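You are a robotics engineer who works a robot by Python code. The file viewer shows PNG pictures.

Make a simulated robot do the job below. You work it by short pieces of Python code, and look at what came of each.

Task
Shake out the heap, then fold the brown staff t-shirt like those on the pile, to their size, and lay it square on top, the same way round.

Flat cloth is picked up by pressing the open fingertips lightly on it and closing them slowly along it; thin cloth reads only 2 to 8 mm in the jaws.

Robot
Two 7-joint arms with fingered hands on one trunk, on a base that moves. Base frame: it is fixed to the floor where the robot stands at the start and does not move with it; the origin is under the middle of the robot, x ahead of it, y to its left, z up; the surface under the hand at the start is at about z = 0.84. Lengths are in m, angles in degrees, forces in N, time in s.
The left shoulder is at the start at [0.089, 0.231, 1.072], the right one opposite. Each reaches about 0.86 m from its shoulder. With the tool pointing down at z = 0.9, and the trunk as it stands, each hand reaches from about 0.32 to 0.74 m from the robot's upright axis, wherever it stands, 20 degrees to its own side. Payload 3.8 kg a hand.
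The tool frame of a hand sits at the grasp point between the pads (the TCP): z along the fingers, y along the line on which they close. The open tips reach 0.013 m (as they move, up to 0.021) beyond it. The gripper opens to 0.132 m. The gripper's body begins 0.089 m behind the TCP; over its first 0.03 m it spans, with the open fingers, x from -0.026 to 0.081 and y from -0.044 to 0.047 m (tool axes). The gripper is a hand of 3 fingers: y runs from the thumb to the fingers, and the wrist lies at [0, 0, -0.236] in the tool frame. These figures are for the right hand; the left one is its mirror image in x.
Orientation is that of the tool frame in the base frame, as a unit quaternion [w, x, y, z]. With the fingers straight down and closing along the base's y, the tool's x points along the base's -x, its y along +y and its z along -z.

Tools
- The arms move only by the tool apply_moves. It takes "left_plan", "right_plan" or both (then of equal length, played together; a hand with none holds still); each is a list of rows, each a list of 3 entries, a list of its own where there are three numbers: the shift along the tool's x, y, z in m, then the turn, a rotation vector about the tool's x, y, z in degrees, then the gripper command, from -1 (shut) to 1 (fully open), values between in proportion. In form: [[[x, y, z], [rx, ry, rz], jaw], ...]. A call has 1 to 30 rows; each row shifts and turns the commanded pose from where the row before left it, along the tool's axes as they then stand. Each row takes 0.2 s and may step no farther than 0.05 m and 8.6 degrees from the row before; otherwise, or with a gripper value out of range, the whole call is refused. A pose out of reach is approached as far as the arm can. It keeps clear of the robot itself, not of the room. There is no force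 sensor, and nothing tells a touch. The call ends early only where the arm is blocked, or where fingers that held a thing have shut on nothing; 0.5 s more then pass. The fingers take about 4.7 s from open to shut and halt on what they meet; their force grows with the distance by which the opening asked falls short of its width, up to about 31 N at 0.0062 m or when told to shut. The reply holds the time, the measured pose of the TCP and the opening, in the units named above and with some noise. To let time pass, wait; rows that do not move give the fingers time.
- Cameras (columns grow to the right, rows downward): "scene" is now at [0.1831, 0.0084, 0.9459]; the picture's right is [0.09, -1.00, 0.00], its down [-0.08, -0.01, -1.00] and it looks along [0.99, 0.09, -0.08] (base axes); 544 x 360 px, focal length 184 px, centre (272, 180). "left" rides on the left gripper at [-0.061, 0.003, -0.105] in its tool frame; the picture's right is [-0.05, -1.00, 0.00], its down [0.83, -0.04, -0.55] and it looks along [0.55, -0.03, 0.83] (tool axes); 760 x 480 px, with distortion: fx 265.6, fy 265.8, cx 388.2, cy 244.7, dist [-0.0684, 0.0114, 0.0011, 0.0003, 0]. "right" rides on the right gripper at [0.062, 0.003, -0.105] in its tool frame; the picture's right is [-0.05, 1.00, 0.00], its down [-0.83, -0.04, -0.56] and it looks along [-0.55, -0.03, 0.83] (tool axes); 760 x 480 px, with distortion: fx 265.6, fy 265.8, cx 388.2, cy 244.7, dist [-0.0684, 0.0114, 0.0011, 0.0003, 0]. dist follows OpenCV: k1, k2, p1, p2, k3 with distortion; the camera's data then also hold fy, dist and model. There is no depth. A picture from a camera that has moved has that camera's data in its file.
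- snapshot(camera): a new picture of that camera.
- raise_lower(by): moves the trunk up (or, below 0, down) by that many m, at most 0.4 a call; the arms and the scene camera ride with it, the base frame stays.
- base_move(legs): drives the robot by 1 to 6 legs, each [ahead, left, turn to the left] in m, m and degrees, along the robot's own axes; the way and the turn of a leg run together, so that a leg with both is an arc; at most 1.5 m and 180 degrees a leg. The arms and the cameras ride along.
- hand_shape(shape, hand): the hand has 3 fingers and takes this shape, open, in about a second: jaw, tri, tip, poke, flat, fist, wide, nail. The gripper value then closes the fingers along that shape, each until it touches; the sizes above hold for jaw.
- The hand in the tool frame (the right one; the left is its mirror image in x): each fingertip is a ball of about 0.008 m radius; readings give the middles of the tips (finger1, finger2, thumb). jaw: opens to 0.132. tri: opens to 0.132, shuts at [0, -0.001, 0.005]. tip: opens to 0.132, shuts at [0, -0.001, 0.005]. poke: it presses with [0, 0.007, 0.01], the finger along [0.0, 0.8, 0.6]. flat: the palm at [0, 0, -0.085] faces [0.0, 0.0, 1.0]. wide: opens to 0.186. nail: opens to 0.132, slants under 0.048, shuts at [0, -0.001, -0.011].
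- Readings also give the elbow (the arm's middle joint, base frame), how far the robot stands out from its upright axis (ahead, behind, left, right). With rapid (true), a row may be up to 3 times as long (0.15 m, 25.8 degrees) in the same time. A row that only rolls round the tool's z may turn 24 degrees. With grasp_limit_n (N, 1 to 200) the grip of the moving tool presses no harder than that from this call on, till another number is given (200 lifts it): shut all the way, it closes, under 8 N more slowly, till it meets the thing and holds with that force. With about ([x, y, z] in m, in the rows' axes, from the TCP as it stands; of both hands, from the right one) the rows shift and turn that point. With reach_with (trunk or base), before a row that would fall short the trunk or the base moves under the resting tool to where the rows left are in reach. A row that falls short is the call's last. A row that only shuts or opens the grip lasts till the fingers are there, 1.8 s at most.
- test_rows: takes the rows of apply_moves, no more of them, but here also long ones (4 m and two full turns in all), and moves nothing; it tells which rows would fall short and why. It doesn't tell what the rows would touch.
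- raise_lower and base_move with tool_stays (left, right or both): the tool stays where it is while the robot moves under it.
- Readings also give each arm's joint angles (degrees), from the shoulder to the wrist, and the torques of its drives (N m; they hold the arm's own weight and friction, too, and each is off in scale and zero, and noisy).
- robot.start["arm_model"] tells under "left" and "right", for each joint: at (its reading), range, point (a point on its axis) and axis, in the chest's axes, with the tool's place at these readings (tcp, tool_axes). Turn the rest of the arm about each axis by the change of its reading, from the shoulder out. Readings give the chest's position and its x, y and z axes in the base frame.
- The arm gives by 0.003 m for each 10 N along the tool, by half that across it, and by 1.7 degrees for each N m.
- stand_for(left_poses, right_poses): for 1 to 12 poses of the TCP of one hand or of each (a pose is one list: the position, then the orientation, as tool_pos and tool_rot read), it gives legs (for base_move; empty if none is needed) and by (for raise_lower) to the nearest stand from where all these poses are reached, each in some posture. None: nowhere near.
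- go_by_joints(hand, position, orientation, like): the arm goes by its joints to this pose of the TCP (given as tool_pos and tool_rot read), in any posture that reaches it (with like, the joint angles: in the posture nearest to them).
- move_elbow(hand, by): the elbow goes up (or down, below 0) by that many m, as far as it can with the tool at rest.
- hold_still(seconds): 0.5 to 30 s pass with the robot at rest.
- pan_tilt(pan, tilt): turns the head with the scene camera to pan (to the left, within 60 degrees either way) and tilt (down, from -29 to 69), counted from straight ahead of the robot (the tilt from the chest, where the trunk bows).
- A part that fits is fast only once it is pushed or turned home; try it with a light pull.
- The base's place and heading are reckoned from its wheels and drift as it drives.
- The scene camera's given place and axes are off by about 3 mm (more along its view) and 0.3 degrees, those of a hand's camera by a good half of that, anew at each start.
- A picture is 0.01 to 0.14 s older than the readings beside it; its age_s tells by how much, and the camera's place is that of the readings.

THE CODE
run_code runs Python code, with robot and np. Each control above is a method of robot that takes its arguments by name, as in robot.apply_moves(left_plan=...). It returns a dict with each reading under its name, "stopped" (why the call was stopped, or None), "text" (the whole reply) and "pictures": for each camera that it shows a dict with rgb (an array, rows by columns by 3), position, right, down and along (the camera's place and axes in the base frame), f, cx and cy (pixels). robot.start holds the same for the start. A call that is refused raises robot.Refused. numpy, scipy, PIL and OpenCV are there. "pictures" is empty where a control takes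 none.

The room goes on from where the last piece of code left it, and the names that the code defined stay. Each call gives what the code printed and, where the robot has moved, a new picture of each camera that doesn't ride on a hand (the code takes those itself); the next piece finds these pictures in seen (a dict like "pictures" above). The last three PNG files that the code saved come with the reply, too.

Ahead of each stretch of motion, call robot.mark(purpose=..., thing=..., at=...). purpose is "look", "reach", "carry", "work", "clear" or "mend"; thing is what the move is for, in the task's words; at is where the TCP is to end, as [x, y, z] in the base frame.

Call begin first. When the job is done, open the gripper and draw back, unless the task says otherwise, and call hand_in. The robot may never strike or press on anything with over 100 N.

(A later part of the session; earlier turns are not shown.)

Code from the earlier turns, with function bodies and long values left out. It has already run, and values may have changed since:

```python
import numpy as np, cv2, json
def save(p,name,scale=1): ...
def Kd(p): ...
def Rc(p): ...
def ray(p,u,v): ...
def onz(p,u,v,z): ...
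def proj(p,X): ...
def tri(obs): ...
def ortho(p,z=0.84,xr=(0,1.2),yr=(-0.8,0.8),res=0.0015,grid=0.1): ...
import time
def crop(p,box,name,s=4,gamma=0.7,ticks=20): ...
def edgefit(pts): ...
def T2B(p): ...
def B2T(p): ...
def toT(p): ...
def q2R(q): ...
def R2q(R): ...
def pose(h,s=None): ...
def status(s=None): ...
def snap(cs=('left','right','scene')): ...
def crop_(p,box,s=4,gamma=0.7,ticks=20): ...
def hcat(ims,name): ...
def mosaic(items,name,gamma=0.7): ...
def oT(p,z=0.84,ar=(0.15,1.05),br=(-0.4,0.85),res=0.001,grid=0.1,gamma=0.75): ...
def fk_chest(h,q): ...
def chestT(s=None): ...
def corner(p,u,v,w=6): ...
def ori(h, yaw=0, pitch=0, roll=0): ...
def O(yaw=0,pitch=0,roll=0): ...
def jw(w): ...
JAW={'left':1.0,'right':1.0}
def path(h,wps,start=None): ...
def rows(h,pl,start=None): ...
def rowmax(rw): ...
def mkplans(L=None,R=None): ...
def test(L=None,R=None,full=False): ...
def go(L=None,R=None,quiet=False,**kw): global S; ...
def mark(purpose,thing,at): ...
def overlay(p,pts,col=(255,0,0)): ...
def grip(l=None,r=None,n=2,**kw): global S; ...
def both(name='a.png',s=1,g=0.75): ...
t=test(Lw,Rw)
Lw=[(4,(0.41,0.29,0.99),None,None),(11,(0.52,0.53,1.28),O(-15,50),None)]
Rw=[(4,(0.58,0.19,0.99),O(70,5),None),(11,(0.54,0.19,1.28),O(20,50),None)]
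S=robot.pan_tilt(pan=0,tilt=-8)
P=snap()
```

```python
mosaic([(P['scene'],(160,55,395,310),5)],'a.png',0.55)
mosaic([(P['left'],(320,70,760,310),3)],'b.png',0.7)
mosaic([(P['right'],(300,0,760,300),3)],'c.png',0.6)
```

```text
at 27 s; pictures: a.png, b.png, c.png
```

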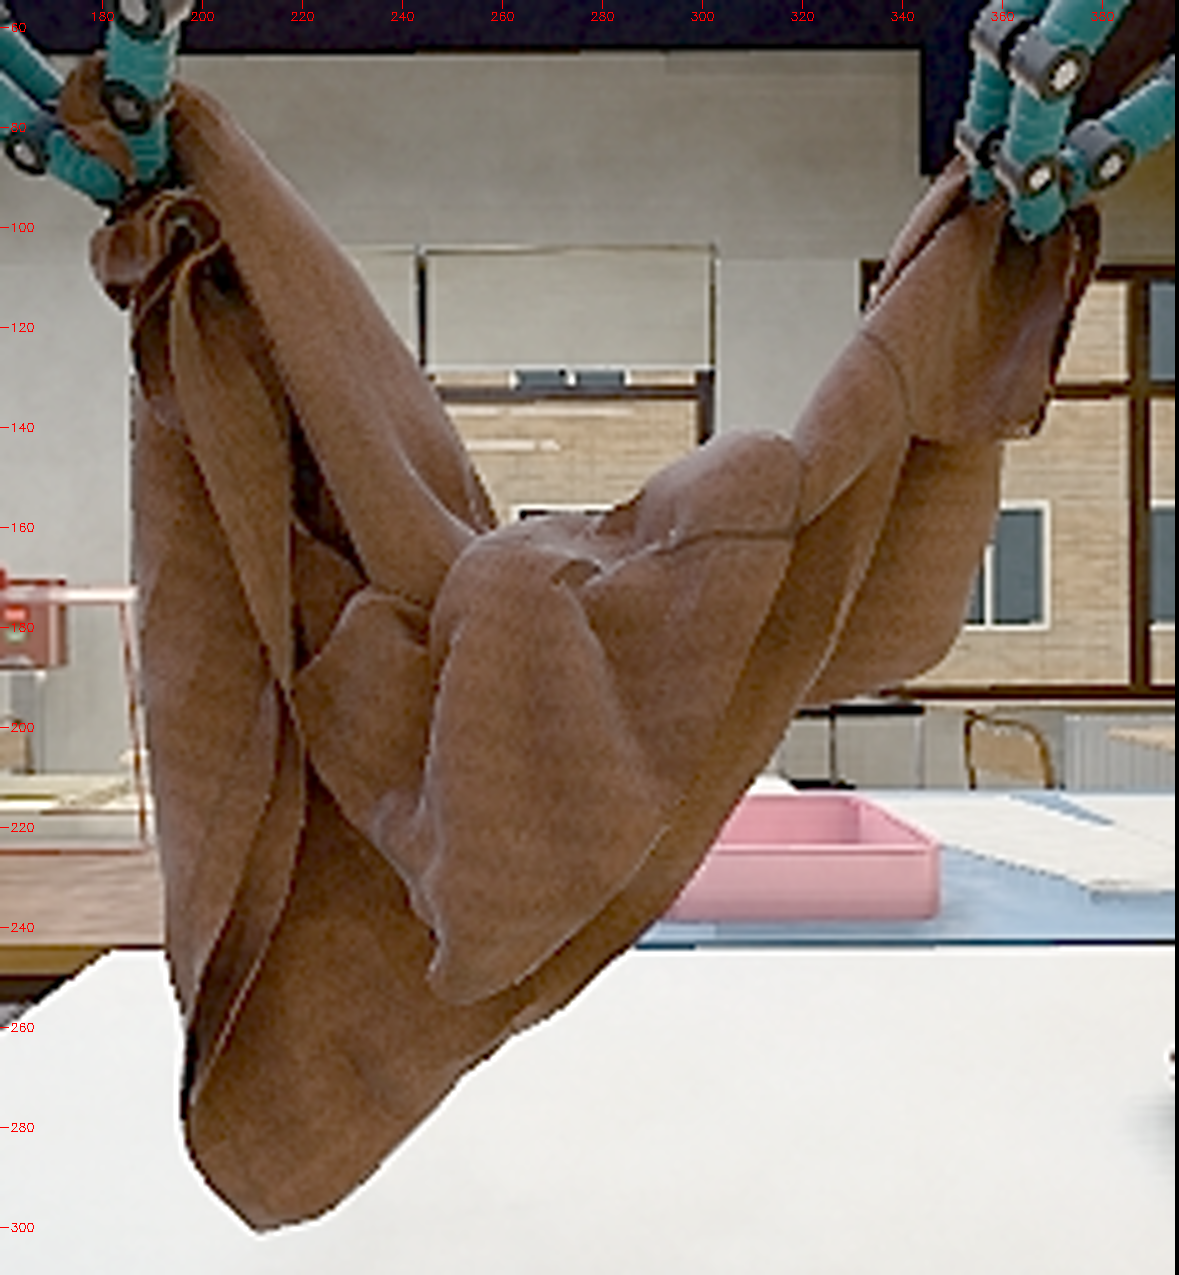

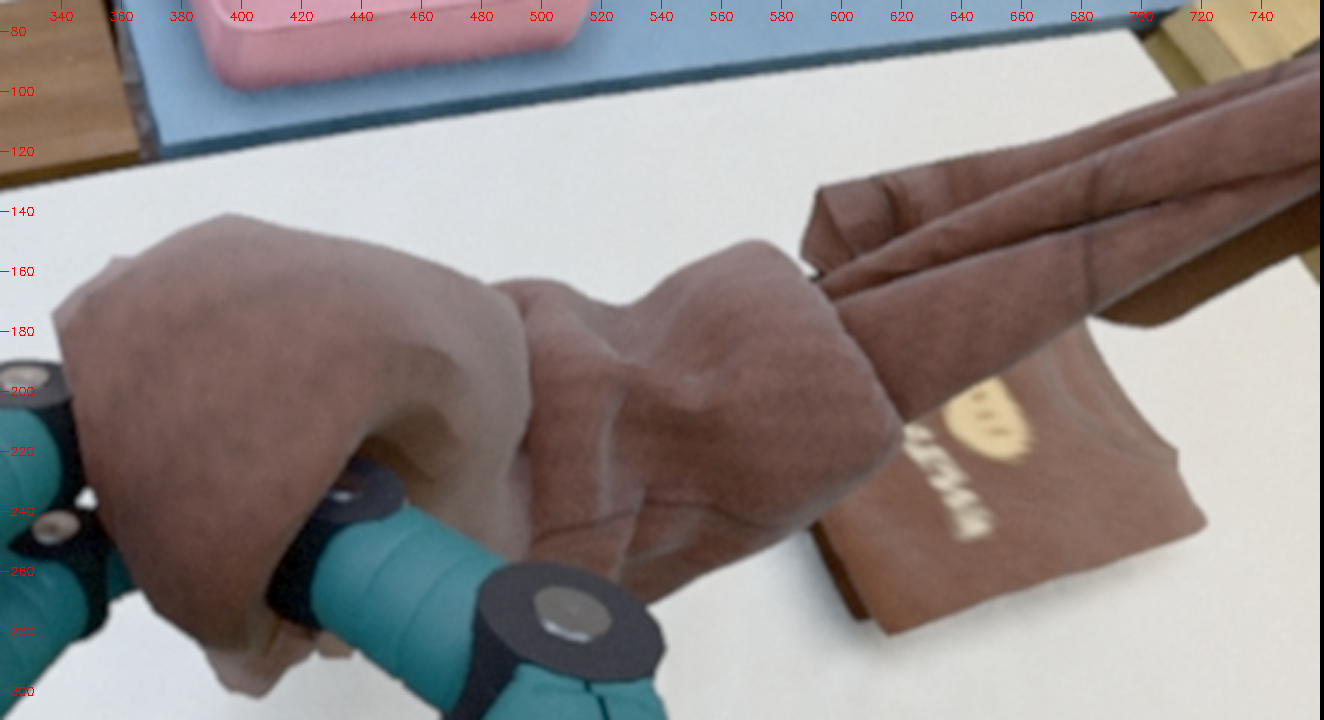

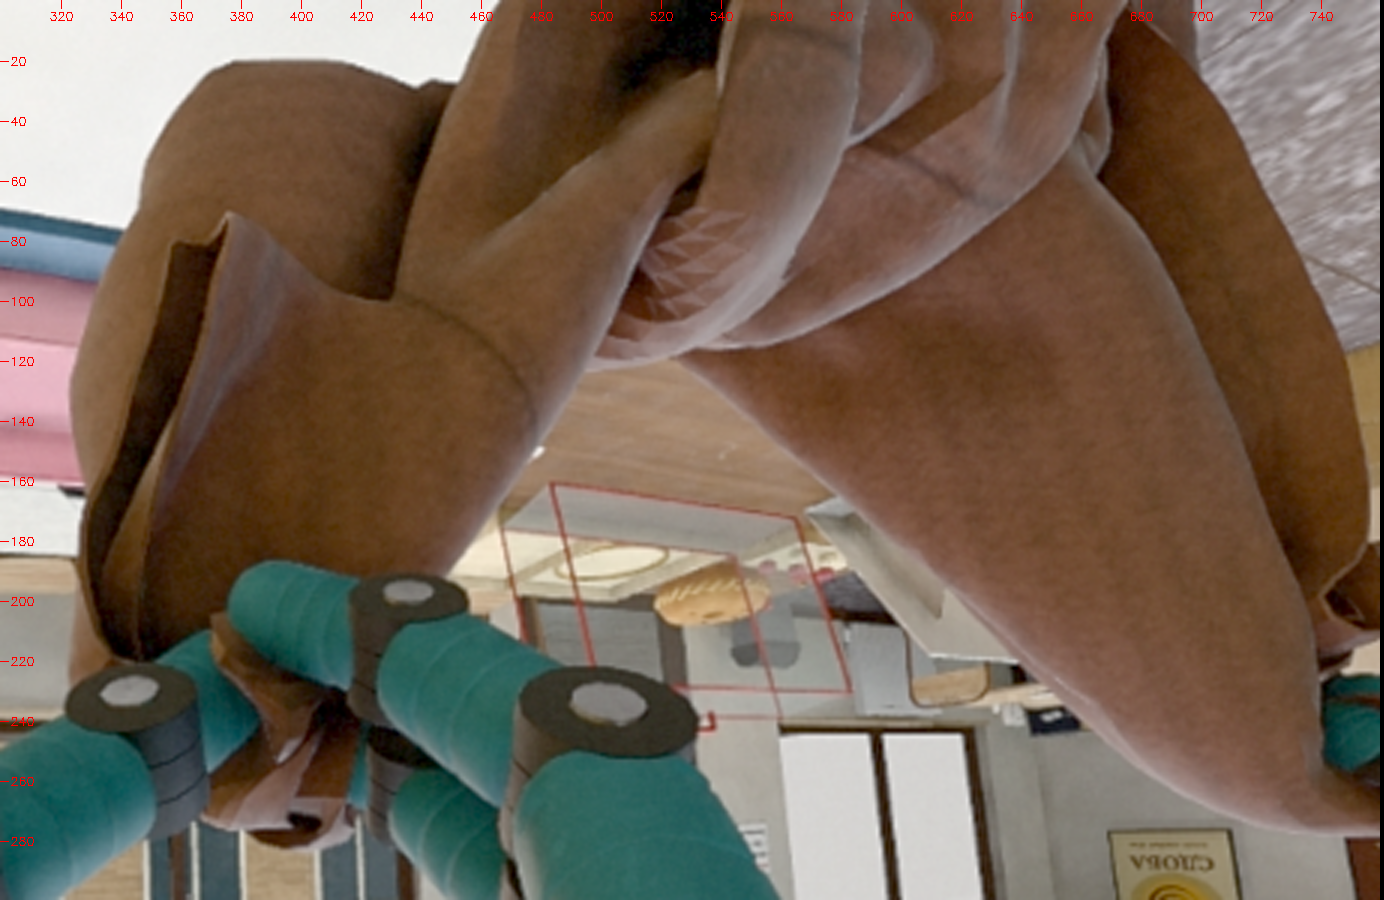

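```python
Rw=[(10,(0.54,0.33,1.56),O(25,85),None),(5,(0.54,0.34,1.58),None,None),(6,(0.54,0.35,1.72),O(25,100),None)]
Lw=[(10,(0.52,0.50,1.17),O(-30,60),None),(5,None,None,jw(0.1)),(6,(0.42,0.62,1.17),O(-45,75),None)]
t=test(Lw,Rw)
if 'every row is in reach' in t:
    mark("work","shake out the heap",(0.54,0.35,1.72))
    go(Lw,Rw)
    S=robot.pan_tilt(pan=0,tilt=-20)
    P=snap(); both(); mosaic([(P['scene'],(172,0,372,360),3)],'b.png',0.55)
```

```text
left 21 (np.float64(0.0395), np.float64(3.5))
right 21 (np.float64(0.048), np.float64(3.5))
every row is in reach
left fingertips at the last pose, as now bent (base frame): [[0.621, 0.427, 1.18], [0.615, 0.432, 1.157], [0.604, 0.426, 1.169]]
right fingertips at the last pose, as now bent (base frame): [[0.636, 0.139, 1.71], [0.632, 0.143, 1.734], [0.634, 0.129, 1.721]]
left [0.4191 0.6196 1.1703] z [ 0.68 -0.68 -0.25] y [ 0.71  0.71 -0.01] w 0.0975 j [113.8, 119.7, -109.6, 133.6, -13.9, 13.6, -159.5] elb [-0.01  0.91  1.28]
right [0.5412 0.3487 1.7204] z [0.9  0.41 0.18] y [-0.42  0.91  0.01] w 0.0 j [136.9, 42.1, -47.2, 57.0, 57.5, -56.0, -56.2] elb [0.25 0.09 1.44]
t 32.2 base [0.001 0.364] 0.5 chest [-0.018  0.364  1.181] trunk [-0.479, 0.003] stopped None
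["left joints allow a turn about the tool's z of: [50.0, -360.0]", "right joints allow a turn about the tool's z of: [290.0, -120.0]"]
at 34 s; pictures: scene, a.png, b.png
```

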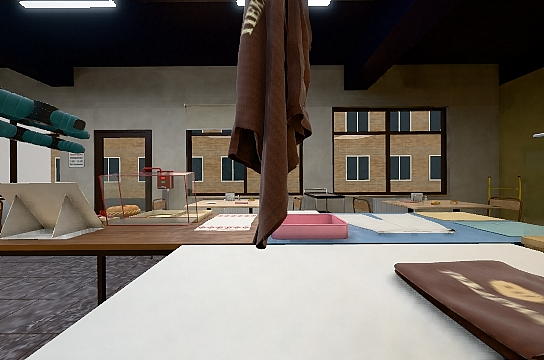

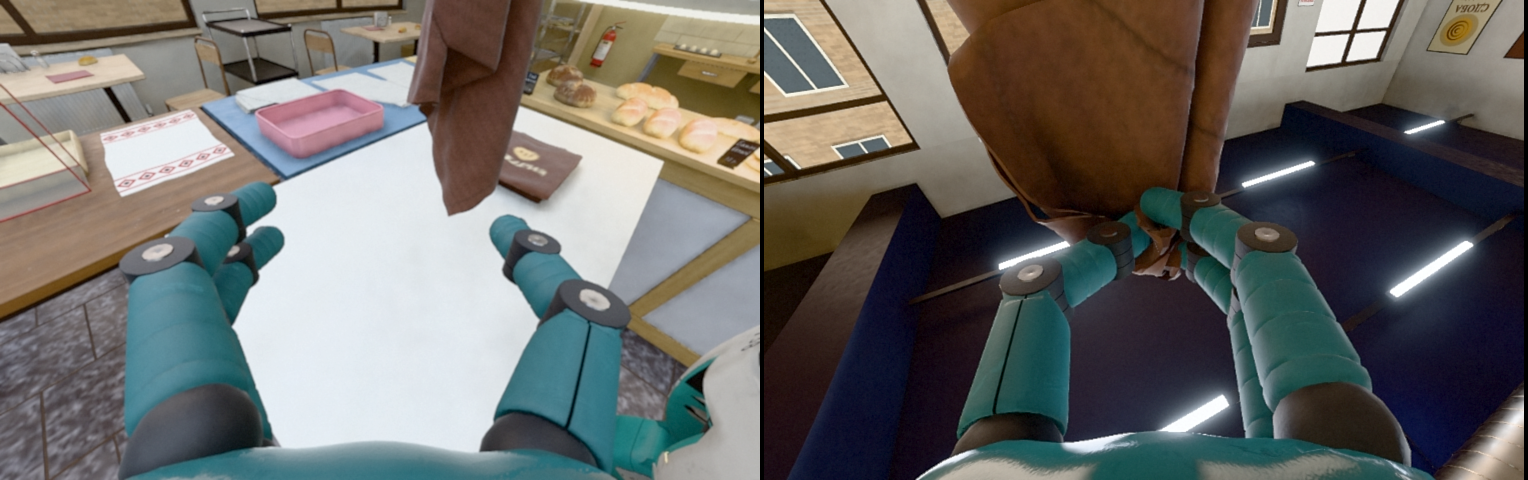

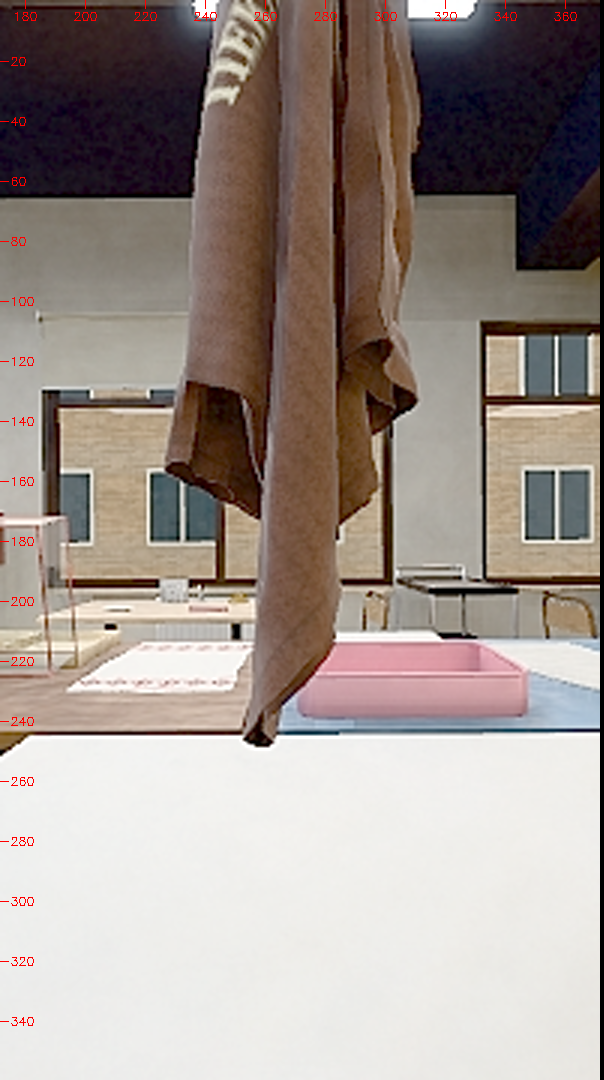

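```python
print(S['head pan, tilt'], P['scene']['along'],P['scene']['position'])
Pa=P
P=snap()
mosaic([(P['left'],(380,0,580,230),4),(P['scene'],(205,0,335,260),4)],'a.png',0.6)
```

```text
[0.0, 0.0] [ 9.99987914e-01  1.15335425e-02 -3.00000000e-04] [0.19527902 0.36660441 1.1122    ]
at 35 s; pictures: a.png
```

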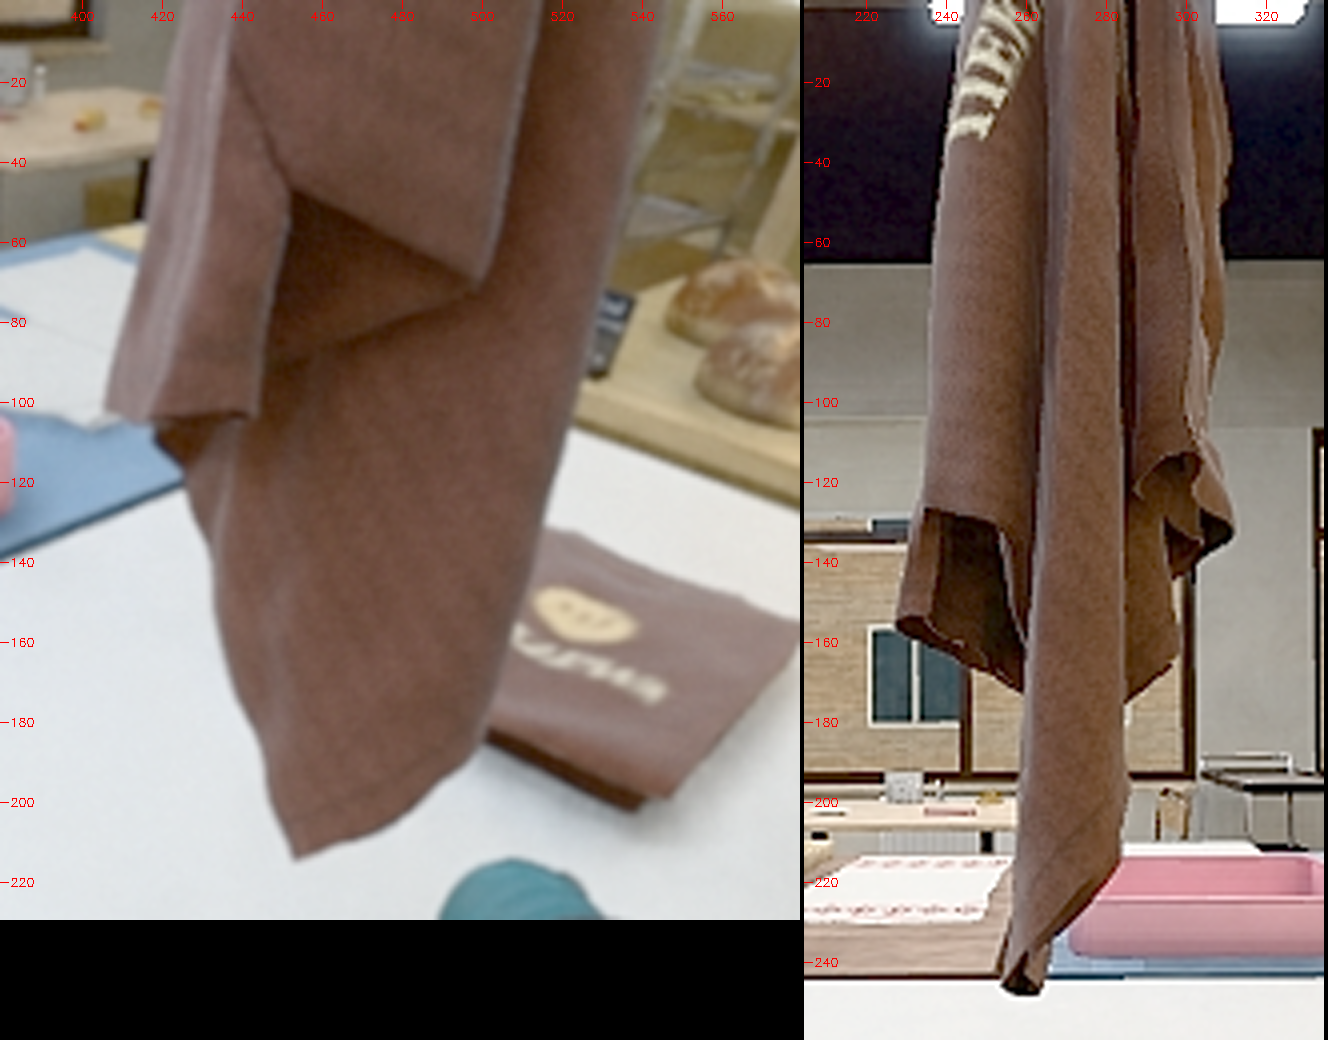

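```python
print('cuff top',tri([(P['scene'],228,156),(P['left'],406,101)]))
print('cuff',tri([(P['scene'],236,159),(P['left'],443,103)]))
print('armpit',tri([(P['scene'],235,127),(P['left'],451,46)]))
print('fold',tri([(P['scene'],253,130),(P['left'],499,70)]))
print('low',tri([(P['scene'],254,246),(P['left'],453,213)]))
print('low2',tri([(P['scene'],283,215),(P['left'],500,185)]))
print(P['left']['position'],P['left']['along'])
```

```text
cuff top (array([0.55644713, 0.45880117, 1.15620236]), [0.003430207243544595, 0.0034302072435449826])
cuff (array([0.52780671, 0.43472973, 1.15221701]), [0.002279928607990548, 0.0022799286079905295])
armpit (array([0.52781904, 0.43769083, 1.20714889]), [0.0009193829424212294, 0.0009193829424220791])
fold (array([0.49222757, 0.40111312, 1.19151413]), [0.001362755468258926, 0.0013627554682589173])
low (array([0.49590858, 0.40032476, 1.00293478]), [0.00141920533757604, 0.0014192053375762])
low2 (array([0.46145629, 0.35637673, 1.05688433]), [0.005285518681495301, 0.005285518681495235])
[0.36175237 0.68347108 1.2572    ] [ 0.44653601 -0.49016059 -0.7485    ]
at 35 s; pictures: none, as the robot has not moved
```

```python
Rw=[(10,(0.52,0.35,1.68),O(80,100),None)]
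Lw=[(10,(0.47,0.64,1.25),O(-65,88),None)]
t=test(Lw,Rw)
if 'every row is in reach' in t:
    mark("reach","second sleeve",(0.47,0.64,1.25))
    go(Lw,Rw)
    time.sleep(1.5)
    P=snap()
    mosaic([(P['left'],(280,0,560,300),3),(P['scene'],(195,0,345,280),4)],'a.png',0.6)
```

```text
left 10 (np.float64(0.0096), np.float64(2.4))
right 10 (np.float64(0.0046), np.float64(5.5))
left hand would fall short: row 5, 6, 7, 8, 9, 10 (row 5: joint 3, 7 at its end (1 is at the shoulder); short by 0.005 m and 1.0 degrees; another posture of the arm reaches the last pose; with reach_with the robot looks for a place from which the rows are in reach)
left fingertips at the last pose, as now bent (base frame): [[0.723, 0.434, 1.262], [0.722, 0.435, 1.238], [0.605, 0.426, 1.25]]
right fingertips at the last pose, as now bent (base frame): [[0.611, 0.153, 1.67], [0.607, 0.153, 1.694], [0.617, 0.145, 1.681]]
at 35 s; pictures: scene
```

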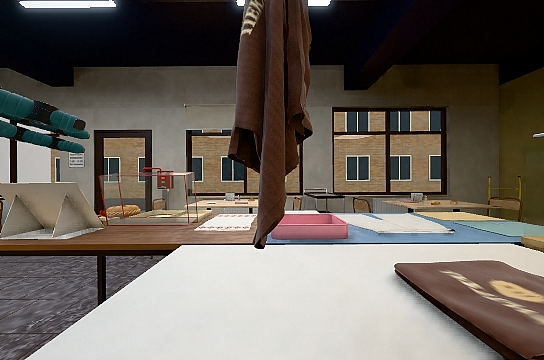

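```python
def OL(yaw=0,pitch=0,roll=0): return O(yaw,pitch,180+roll)
Rw=[(16,(0.52,0.35,1.68),O(80,100),None)]
Lw=[(11,(0.44,0.63,1.14),O(-52,80,-90),None),(11,(0.47,0.63,1.11),O(-60,85,-180),None)]
t=test(Lw,Rw)
if 'every row is in reach' in t:
    mark("reach","second sleeve",(0.47,0.63,1.11))
    go(Lw,Rw)
    time.sleep(1.)
    P=snap()
    q=dict(P['left']); 
    mosaic([(P['left'],(250,60,560,400),3),(P['scene'],(195,0,345,280),4)],'a.png',0.6)
```

```text
left 22 (np.float64(0.0042), np.float64(8.1))
right 22 (np.float64(0.0028), np.float64(3.5))
every row is in reach
left fingertips at the last pose, as now bent (base frame): [[0.604, 0.412, 1.098], [0.604, 0.41, 1.122], [0.72, 0.431, 1.109]]
right fingertips at the last pose, as now bent (base frame): [[0.611, 0.153, 1.67], [0.607, 0.153, 1.694], [0.617, 0.145, 1.681]]
left [0.4699 0.6302 1.1103] z [ 0.5  -0.86 -0.09] y [-0.87 -0.5  -0.  ] w 0.0975 j [103.9, 99.2, -121.3, 108.9, 38.4, 44.5, -41.6] elb [0.1  0.9  1.28]
right [0.5203 0.3501 1.6813] z [0.21 0.96 0.17] y [-0.98  0.21 -0.  ] w 0.0 j [134.8, 33.4, -13.3, 12.2, 112.2, -73.1, -130.8] elb [0.26 0.13 1.43]
t 39.8 base [0.001 0.364] 0.5 chest [-0.017  0.364  1.181] trunk [-0.479, 0.003] stopped None
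["left joints allow a turn about the tool's z of: [130.0, -220.0]", "right joints allow a turn about the tool's z of: [300.0, -40.0]"]
at 40 s; pictures: scene, a.png
```

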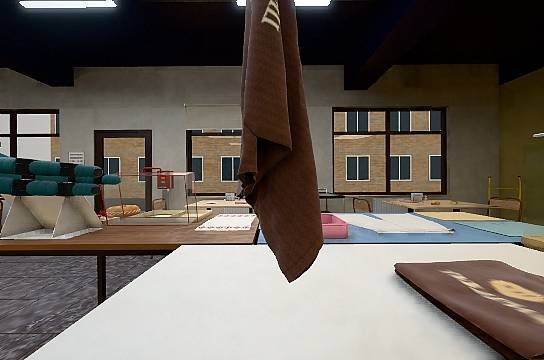

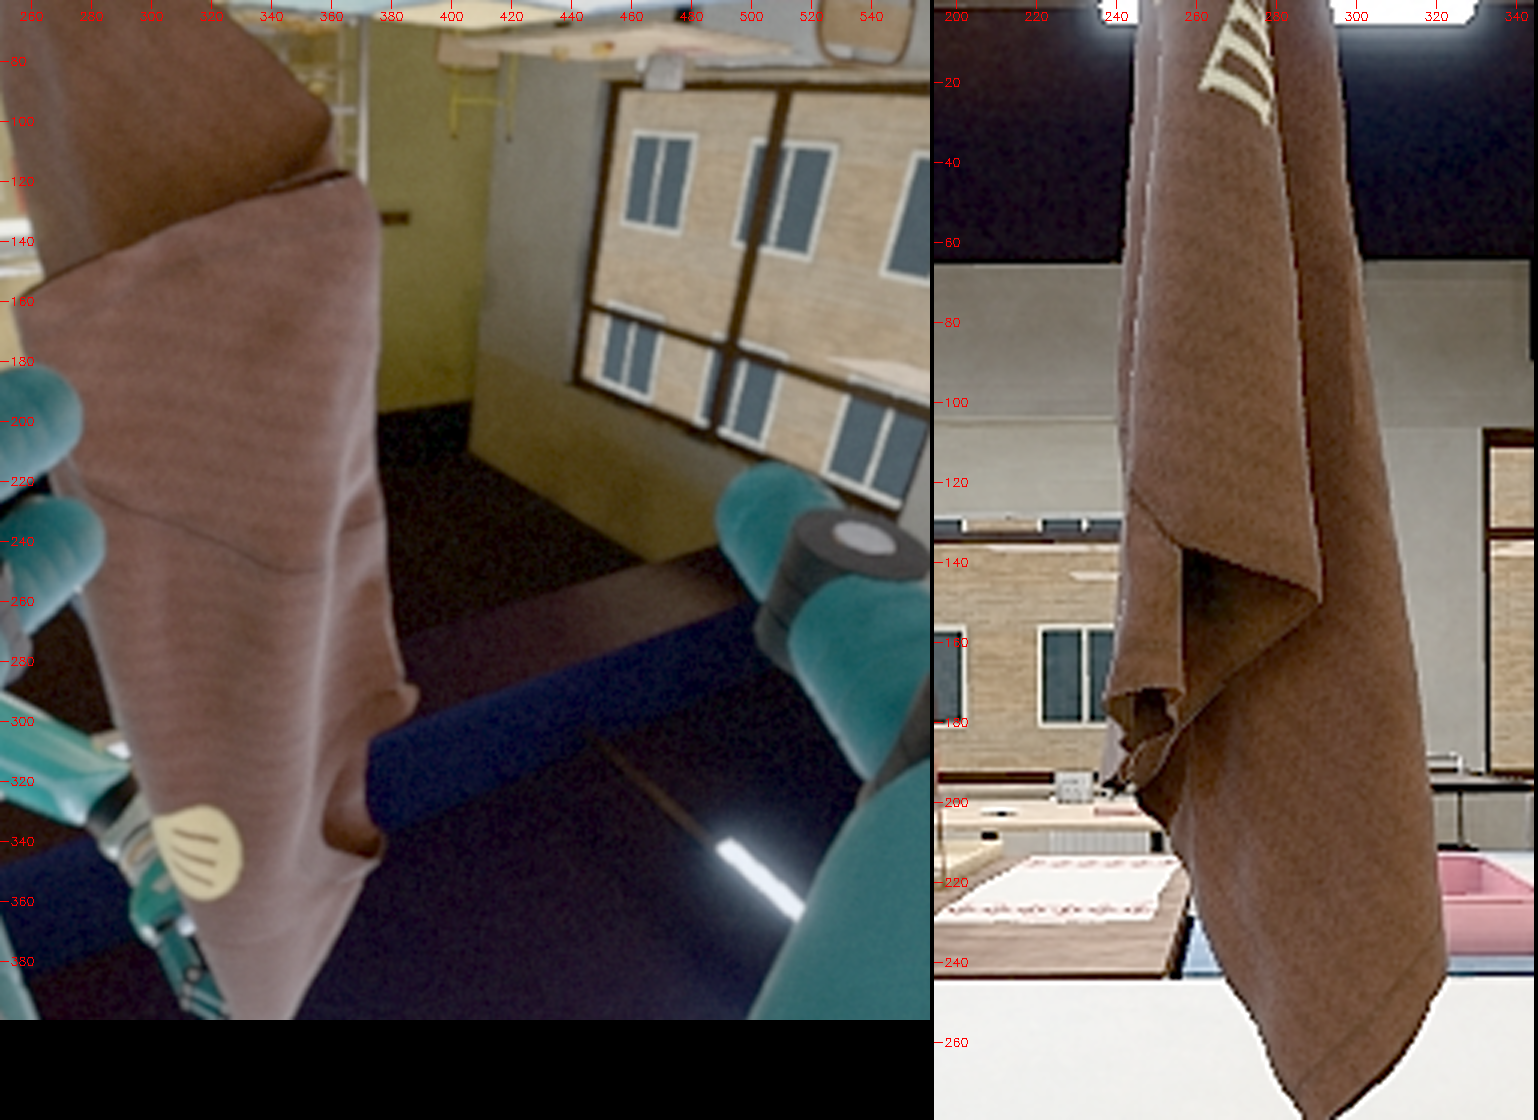

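```python
print('cuff near',tri([(P['scene'],238,173),(P['left'],258,158)]))
print('cuff top',tri([(P['scene'],236,197),(P['left'],370,118)]))
print('seam near',tri([(P['scene'],243,122),(P['left'],275,222)]))
def epi(pa,u,v,ds): 
    return np.array([pa['position']+ray(pa,u,v)*d for d in ds])
for uv in [(370,118),(376,235),(388,293),(378,343)]:
    X=epi(P['left'],*uv,np.arange(0.28,0.56,0.04)); print(uv); print(np.hstack([X,proj(P['scene'],X),proj(P['right'],X)]).round(3))
Pb=P
hcat([crop_(P['left'],(0,0,760,480),1,0.7,0)[::-1,::-1],crop_(P['right'],(0,0,760,480),1,0.6,0)[::-1,::-1]],'a.png')
```

```text
cuff near (array([0.43911408, 0.41406834, 1.11844164]), [0.002442219049253572, 0.0024422190492539055])
cuff top (array([0.5560995 , 0.44135008, 1.07652414]), [0.0016006307698707323, 0.0016006307698707724])
seam near (array([0.44711529, 0.40951924, 1.19177427]), [0.000726156201992418, 0.0007261562019926398])
(370, 118)
[[5.39000e-01 4.75000e-01 1.07300e+00 2.16122e+02 2.00608e+02         nan
          nan]
 [5.57000e-01 4.40000e-01 1.07500e+00 2.37043e+02 1.98533e+02         nan
          nan]
 [5.75000e-01 4.04000e-01 1.07700e+00 2.56021e+02 1.96651e+02         nan
          nan]
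 [5.93000e-01 3.68000e-01 1.07900e+00 2.73314e+02 1.94936e+02         nan
          nan]
 [6.11000e-01 3.33000e-01 1.08100e+00 2.89137e+02 1.93367e+02         nan
          nan]
 [6.29000e-01 2.97000e-01 1.08300e+00 3.03670e+02 1.91925e+02         nan
          nan]
 [6.47000e-01 2.61000e-01 1.08600e+00 3.17064e+02 1.90597e+02         nan
          nan]
 [6.65000e-01 2.26000e-01 1.08800e+00 3.29448e+02 1.89369e+02         nan
          nan]]
(376, 235)
[[5.33000e-01 5.06000e-01 1.18400e+00 1.98738e+02 1.40679e+02         nan
          nan]
 [5.50000e-01 4.74000e-01 1.20200e+00 2.18471e+02 1.33256e+02         nan
          nan]
 [5.68000e-01 4.43000e-01 1.22000e+00 2.36418e+02 1.26505e+02         nan
          nan]
 [5.85000e-01 4.12000e-01 1.23800e+00 2.52810e+02 1.20339e+02         nan
          nan]
 [6.02000e-01 3.80000e-01 1.25600e+00 2.67841e+02 1.14685e+02         nan
          nan]
 [6.19000e-01 3.49000e-01 1.27400e+00 2.81673e+02 1.09481e+02         nan
          nan]
 [6.37000e-01 3.18000e-01 1.29200e+00 2.94445e+02 1.04677e+02         nan
          nan]
 [6.54000e-01 2.87000e-01 1.31000e+00 3.06273e+02 1.00227e+02         nan
          nan]]
(388, 293)
[[  0.53    0.541   1.234 178.522 112.872     nan     nan]
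 [  0.547   0.515   1.259 196.628 102.892     nan     nan]
 [  0.564   0.489   1.285 213.118  93.804     nan     nan]
 [  0.58    0.463   1.31  228.2    85.491     nan     nan]
 [  0.597   0.437   1.335 242.045  77.86      nan     nan]
 [  0.614   0.411   1.36  254.801  70.83      nan     nan]
 [  0.631   0.384   1.385 266.591  64.332     nan     nan]
 [  0.648   0.358   1.41  277.52   58.308     nan     nan]]
(378, 343)
[[  0.505   0.567   1.27  155.988  86.576     nan     nan]
 [  0.519   0.545   1.3   173.441  73.199     nan     nan]
 [  0.532   0.522   1.331 189.55   60.853     nan     nan]
 [  0.545   0.5     1.361 204.463  49.423     nan     nan]
 [  0.559   0.477   1.391 218.309  38.811     nan     nan]
 [  0.572   0.455   1.422 231.198  28.932     nan     nan]
 [  0.585   0.432   1.452 243.227  19.713     nan     nan]
 [  0.599   0.41    1.482 254.478  11.089     nan     nan]]
at 40 s; pictures: a.png
```

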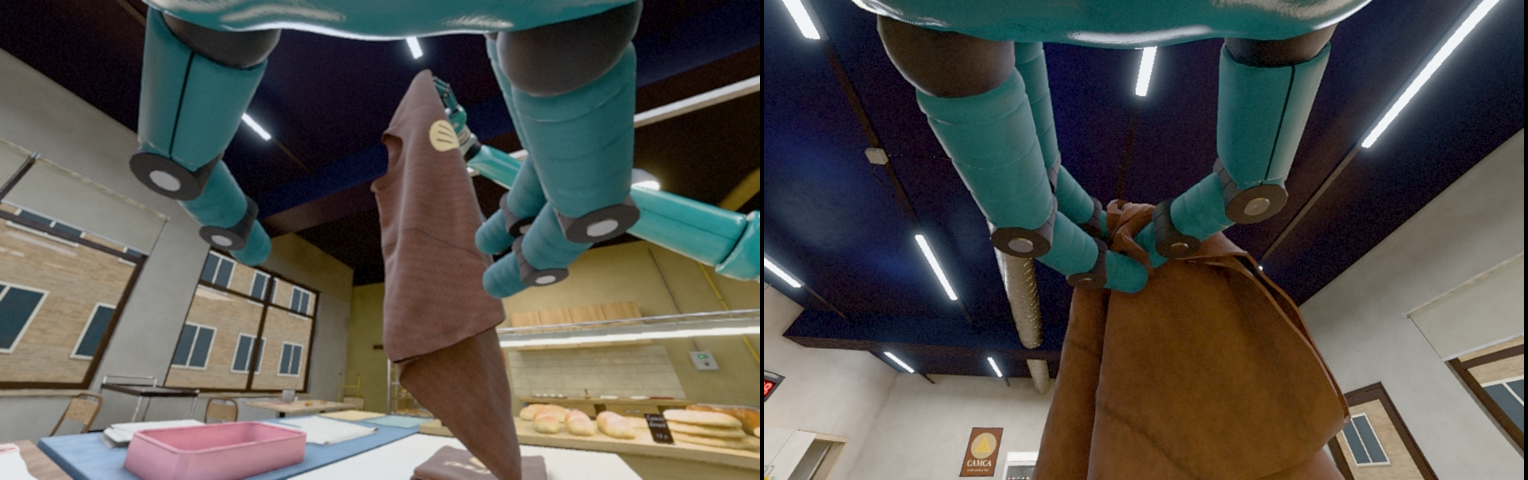

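```python
Rw=[(10,(0.39,0.34,1.66),O(102,100),None)]
Lw=[(10,(0.46,0.54,1.11),OL(-120,85),jw(0.07))]
t=test(Lw+[(4,(0.39,0.42,1.11),None,None)],Rw)
if 'every row is in reach' in t:
    mark("reach","second sleeve",(0.46,0.54,1.11))
    go(Lw,Rw)
    time.sleep(1.5)
    P=snap()
    mosaic([(P['left'],(200,0,600,400),2),(P['scene'],(100,0,380,330),3)],'a.png',0.6)
```

```text
left 14 (np.float64(0.0429), np.float64(6.0))
right 14 (np.float64(0.0132), np.float64(2.4))
every row is in reach
left fingertips at the last pose, as now bent (base frame): [[0.472, 0.3, 1.097], [0.47, 0.298, 1.121], [0.546, 0.208, 1.109]]
right fingertips at the last pose, as now bent (base frame): [[0.483, 0.189, 1.65], [0.479, 0.187, 1.674], [0.492, 0.184, 1.661]]
left [0.4594 0.5402 1.109 ] z [-0.5  -0.86 -0.08] y [-0.86  0.5   0.01] w 0.0694 j [98.8, 54.3, -117.8, 54.7, 21.3, 107.3, -27.5] elb [0.3  0.76 1.24]
right [0.3902 0.3396 1.6607] z [-0.2   0.96  0.18] y [-0.98 -0.21  0.  ] w 0.0 j [115.9, 36.4, -3.8, 51.0, 125.5, -76.9, -111.6] elb [0.31 0.08 1.35]
t 42.9 base [0.001 0.364] 0.5 chest [-0.018  0.364  1.182] trunk [-0.479, 0.003] stopped None
["left joints allow a turn about the tool's z of: [160.0, -210.0]", "right joints allow a turn about the tool's z of: [290.0, -60.0]"]
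at 45 s; pictures: scene, a.png
```

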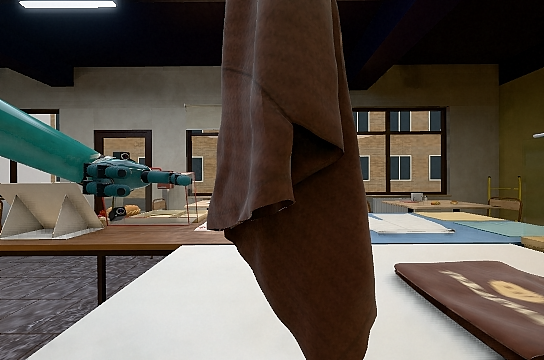

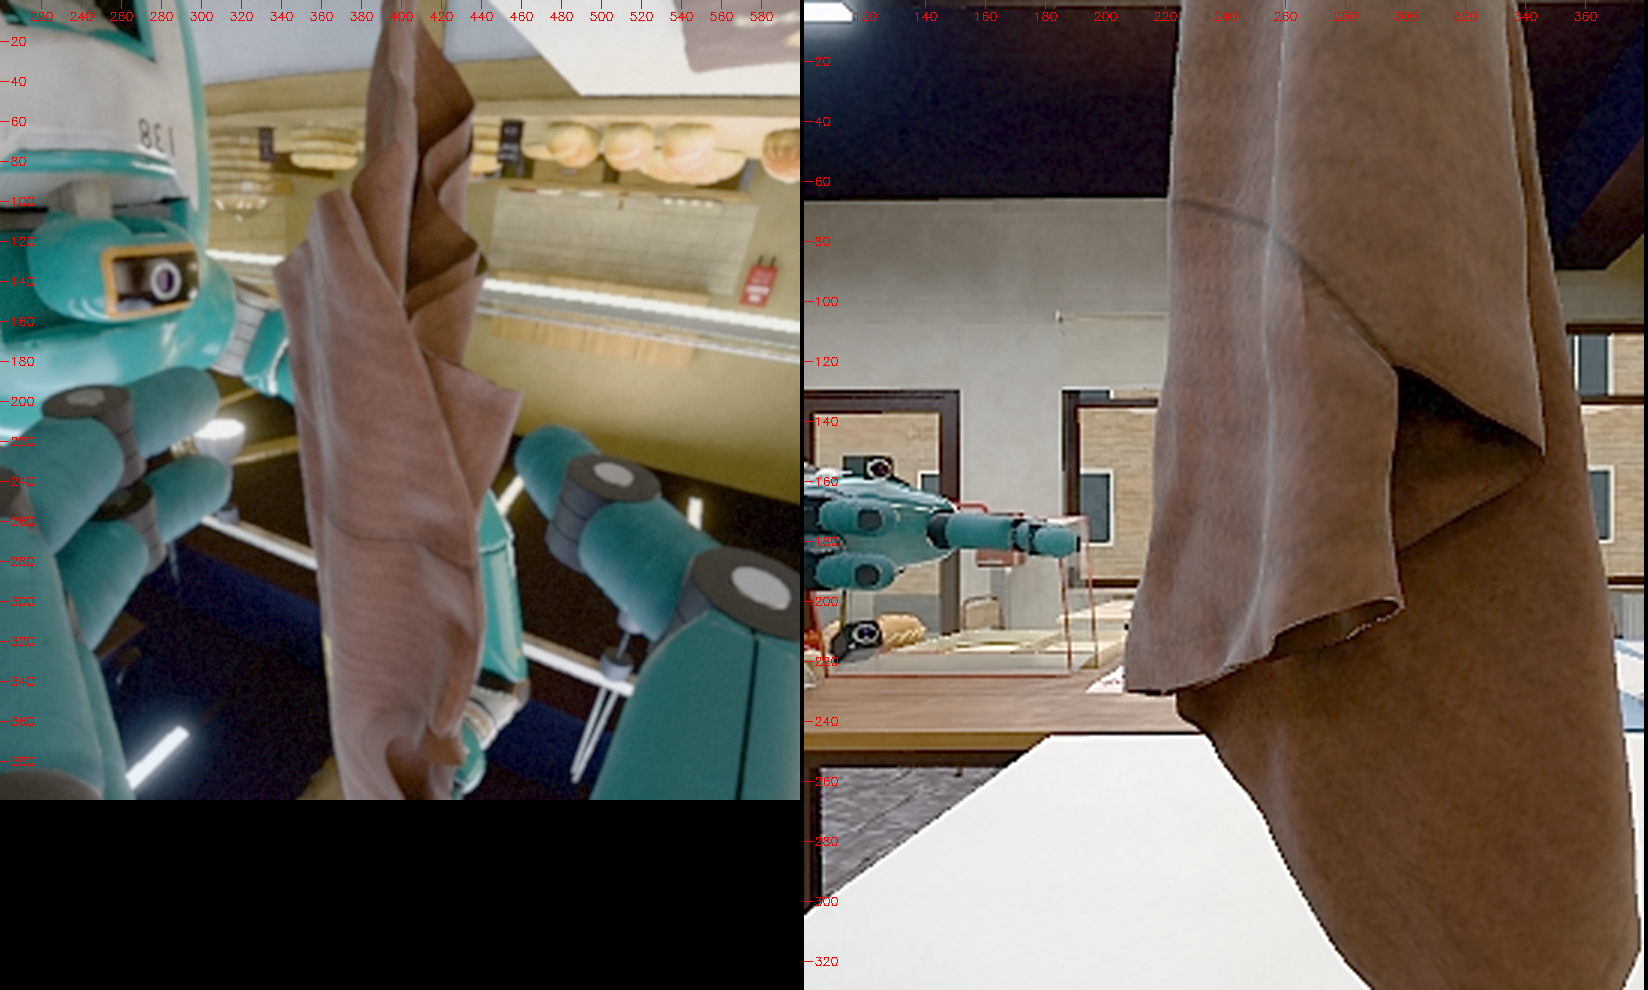

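```python
A=tri([(P['scene'],208,229),(P['left'],366,95)]); B=tri([(P['scene'],222,66),(P['left'],436,280)]); print(A,B)
print(tri([(P['scene'],298,201),(P['left'],338,134)]), tri([(P['scene'],255,217),(P['left'],355,115)]))
print('body corner',tri([(P['scene'],224,236),(P['left'],376,97)]))
print('mid edge',tri([(P['scene'],217,160),(P['left'],412,180)]))
```

```text
(array([0.37619009, 0.43395275, 1.05868401]), [0.005804565510824003, 0.005804565510824046]) (array([0.43611936, 0.41775115, 1.2404871 ]), [0.023376184443211587, 0.02337618444321143])
(array([0.27851208, 0.35562021, 1.10071733]), [0.0026616292926005076, 0.002661629292600271]) (array([0.32544317, 0.38094157, 1.07938665]), [0.007167617866971825, 0.007167617866972073])
body corner (array([0.37272334, 0.41580121, 1.05633748]), [0.0023184287729803386, 0.002318428772980769])
mid edge (array([0.41656684, 0.43108917, 1.1271404 ]), [0.010536607295001275, 0.010536607295001032])
at 45 s; pictures: none, as the robot has not moved
```

```python
def brown(p):
    a=p['rgb'].astype(float); r,g,b=a[...,0],a[...,1],a[...,2]
    return (r>g*1.13)&(r>b*1.15)&(r<190)&(g<b*1.9+10)
for i in range(6):
    Q=snap(('left','scene'))
    m=brown(Q['scene']); ml=brown(Q['left'])
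    print([ (np.where(m[v,195:380])[0][[0,-1]]+195).tolist() for v in (100,225)], [(np.where(ml[v,320:470])[0][[0,-1]]+320).tolist() for v in (140,260)])
P=snap()
mosaic([(P['left'],(300,60,500,340),4),(P['scene'],(170,30,320,260),5)],'a.png',0.6)
```

```text
[[222, 379], [195, 371]] [[337, 469], [320, 469]]
[[223, 379], [195, 371]] [[337, 469], [320, 469]]
[[222, 379], [195, 371]] [[337, 469], [320, 469]]
[[223, 379], [195, 371]] [[337, 469], [320, 469]]
[[222, 379], [195, 371]] [[337, 469], [320, 469]]
[[222, 379], [195, 371]] [[337, 469], [320, 469]]
at 47 s; pictures: a.png
```

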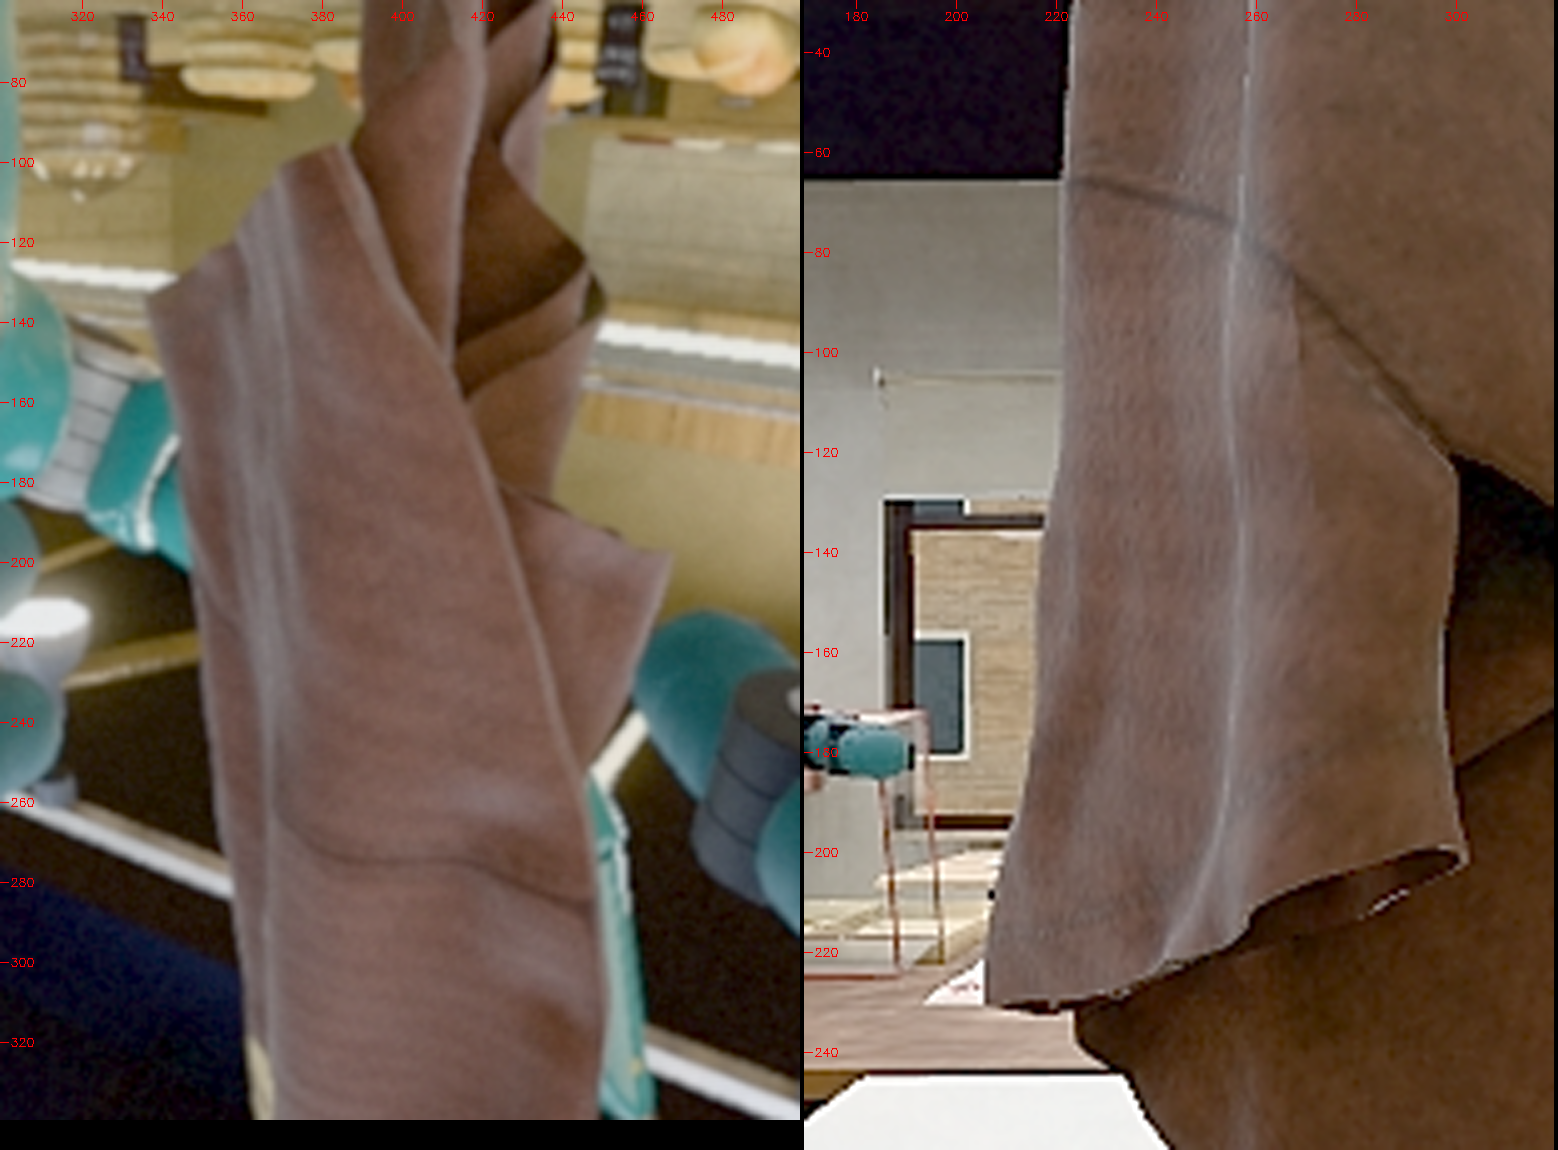

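```python
np.set_printoptions(suppress=True,precision=3,linewidth=150)
P=snap()
print(tri([(P['scene'],207,229),(P['left'],385,96)]))
for uv in [(385,96),(424,180),(449,286),(420,275)]:
    X=epi(P['left'],*uv,np.arange(0.18,0.32,0.02)); print(uv); print(np.hstack([X,proj(P['scene'],X)]).round(3))
mosaic([(P['left'],(300,60,500,340),2),(P['scene'],(170,30,320,260),2)],'a.png',0.6)
```

```text
(array([0.397, 0.441, 1.056]), [0.002770901816453802, 0.002770901816453825])
(385, 96)
[[  0.42    0.483   1.054 179.67  227.584]
 [  0.41    0.465   1.054 189.822 230.156]
 [  0.4     0.448   1.054 200.999 232.988]
 [  0.39    0.431   1.053 213.362 236.121]
 [  0.379   0.414   1.053 227.111 239.605]
 [  0.369   0.397   1.053 242.493 243.502]
 [  0.359   0.379   1.052 259.818 247.892]
 [  0.349   0.362   1.052 279.479 252.874]]
(424, 180)
[[  0.448   0.475   1.102 195.542 187.661]
 [  0.441   0.457   1.107 206.688 184.175]
 [  0.434   0.439   1.112 218.505 180.479]
 [  0.427   0.421   1.117 231.056 176.553]
 [  0.42    0.403   1.122 244.411 172.375]
 [  0.413   0.385   1.127 258.651 167.921]
 [  0.406   0.367   1.132 273.867 163.162]
 [  0.399   0.349   1.137 290.161 158.065]]
(449, 286)
[[  0.482   0.494   1.162 192.665 148.532]
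 [  0.479   0.478   1.174 201.972 140.636]
 [  0.476   0.462   1.185 211.506 132.547]
 [  0.473   0.446   1.197 221.276 124.259]
 [  0.469   0.43    1.209 231.29  115.762]
 [  0.466   0.415   1.22  241.559 107.051]
 [  0.463   0.399   1.232 252.091  98.115]
 [  0.46    0.383   1.244 262.898  88.947]]
(420, 275)
[[  0.463   0.498   1.159 184.395 148.192]
 [  0.457   0.482   1.171 193.36  139.594]
 [  0.452   0.466   1.182 202.716 130.621]
 [  0.446   0.451   1.193 212.491 121.246]
 [  0.441   0.435   1.205 222.712 111.443]
 [  0.435   0.42    1.216 233.412 101.181]
 [  0.43    0.404   1.227 244.624  90.428]
 [  0.424   0.389   1.239 256.386  79.147]]
at 47 s; pictures: a.png
```

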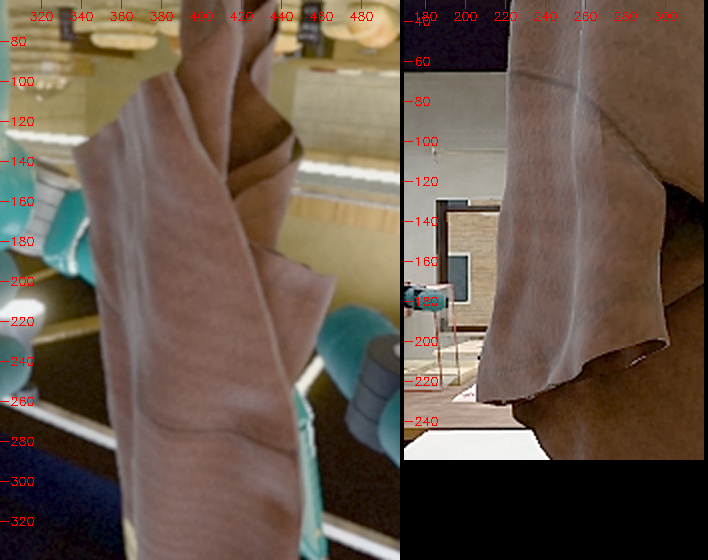

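```python
mark("reach","second sleeve",(0.404,0.419,1.105))
go([(4,(0.435,0.455,1.105),OL(-125,85),jw(0.06)),(3,(0.405,0.420,1.105),OL(-128,85),None)])
P=snap()
mosaic([(P['left'],(250,40,550,340),3),(P['scene'],(130,60,330,260),4)],'a.png',0.6)
```

```text
left [0.405 0.419 1.106] z [-0.61 -0.79 -0.09] y [-0.79  0.61 -0.  ] w 0.0597 j [104.1, 49.5, -115.2, 73.4, 20.4, 91.4, -29.7] elb [0.31 0.73 1.26]
right [0.39  0.34  1.661] z [-0.2   0.96  0.18] y [-0.98 -0.21  0.  ] w 0.0 j [115.9, 36.3, -3.8, 50.9, 125.5, -76.9, -111.7] elb [0.31 0.08 1.35]
t 48.3 base [0.001 0.364] 0.5 chest [-0.018  0.364  1.182] trunk [-0.479, 0.003] stopped None
["left joints allow a turn about the tool's z of: [200.0, -210.0]"]
at 48 s; pictures: scene, a.png
```

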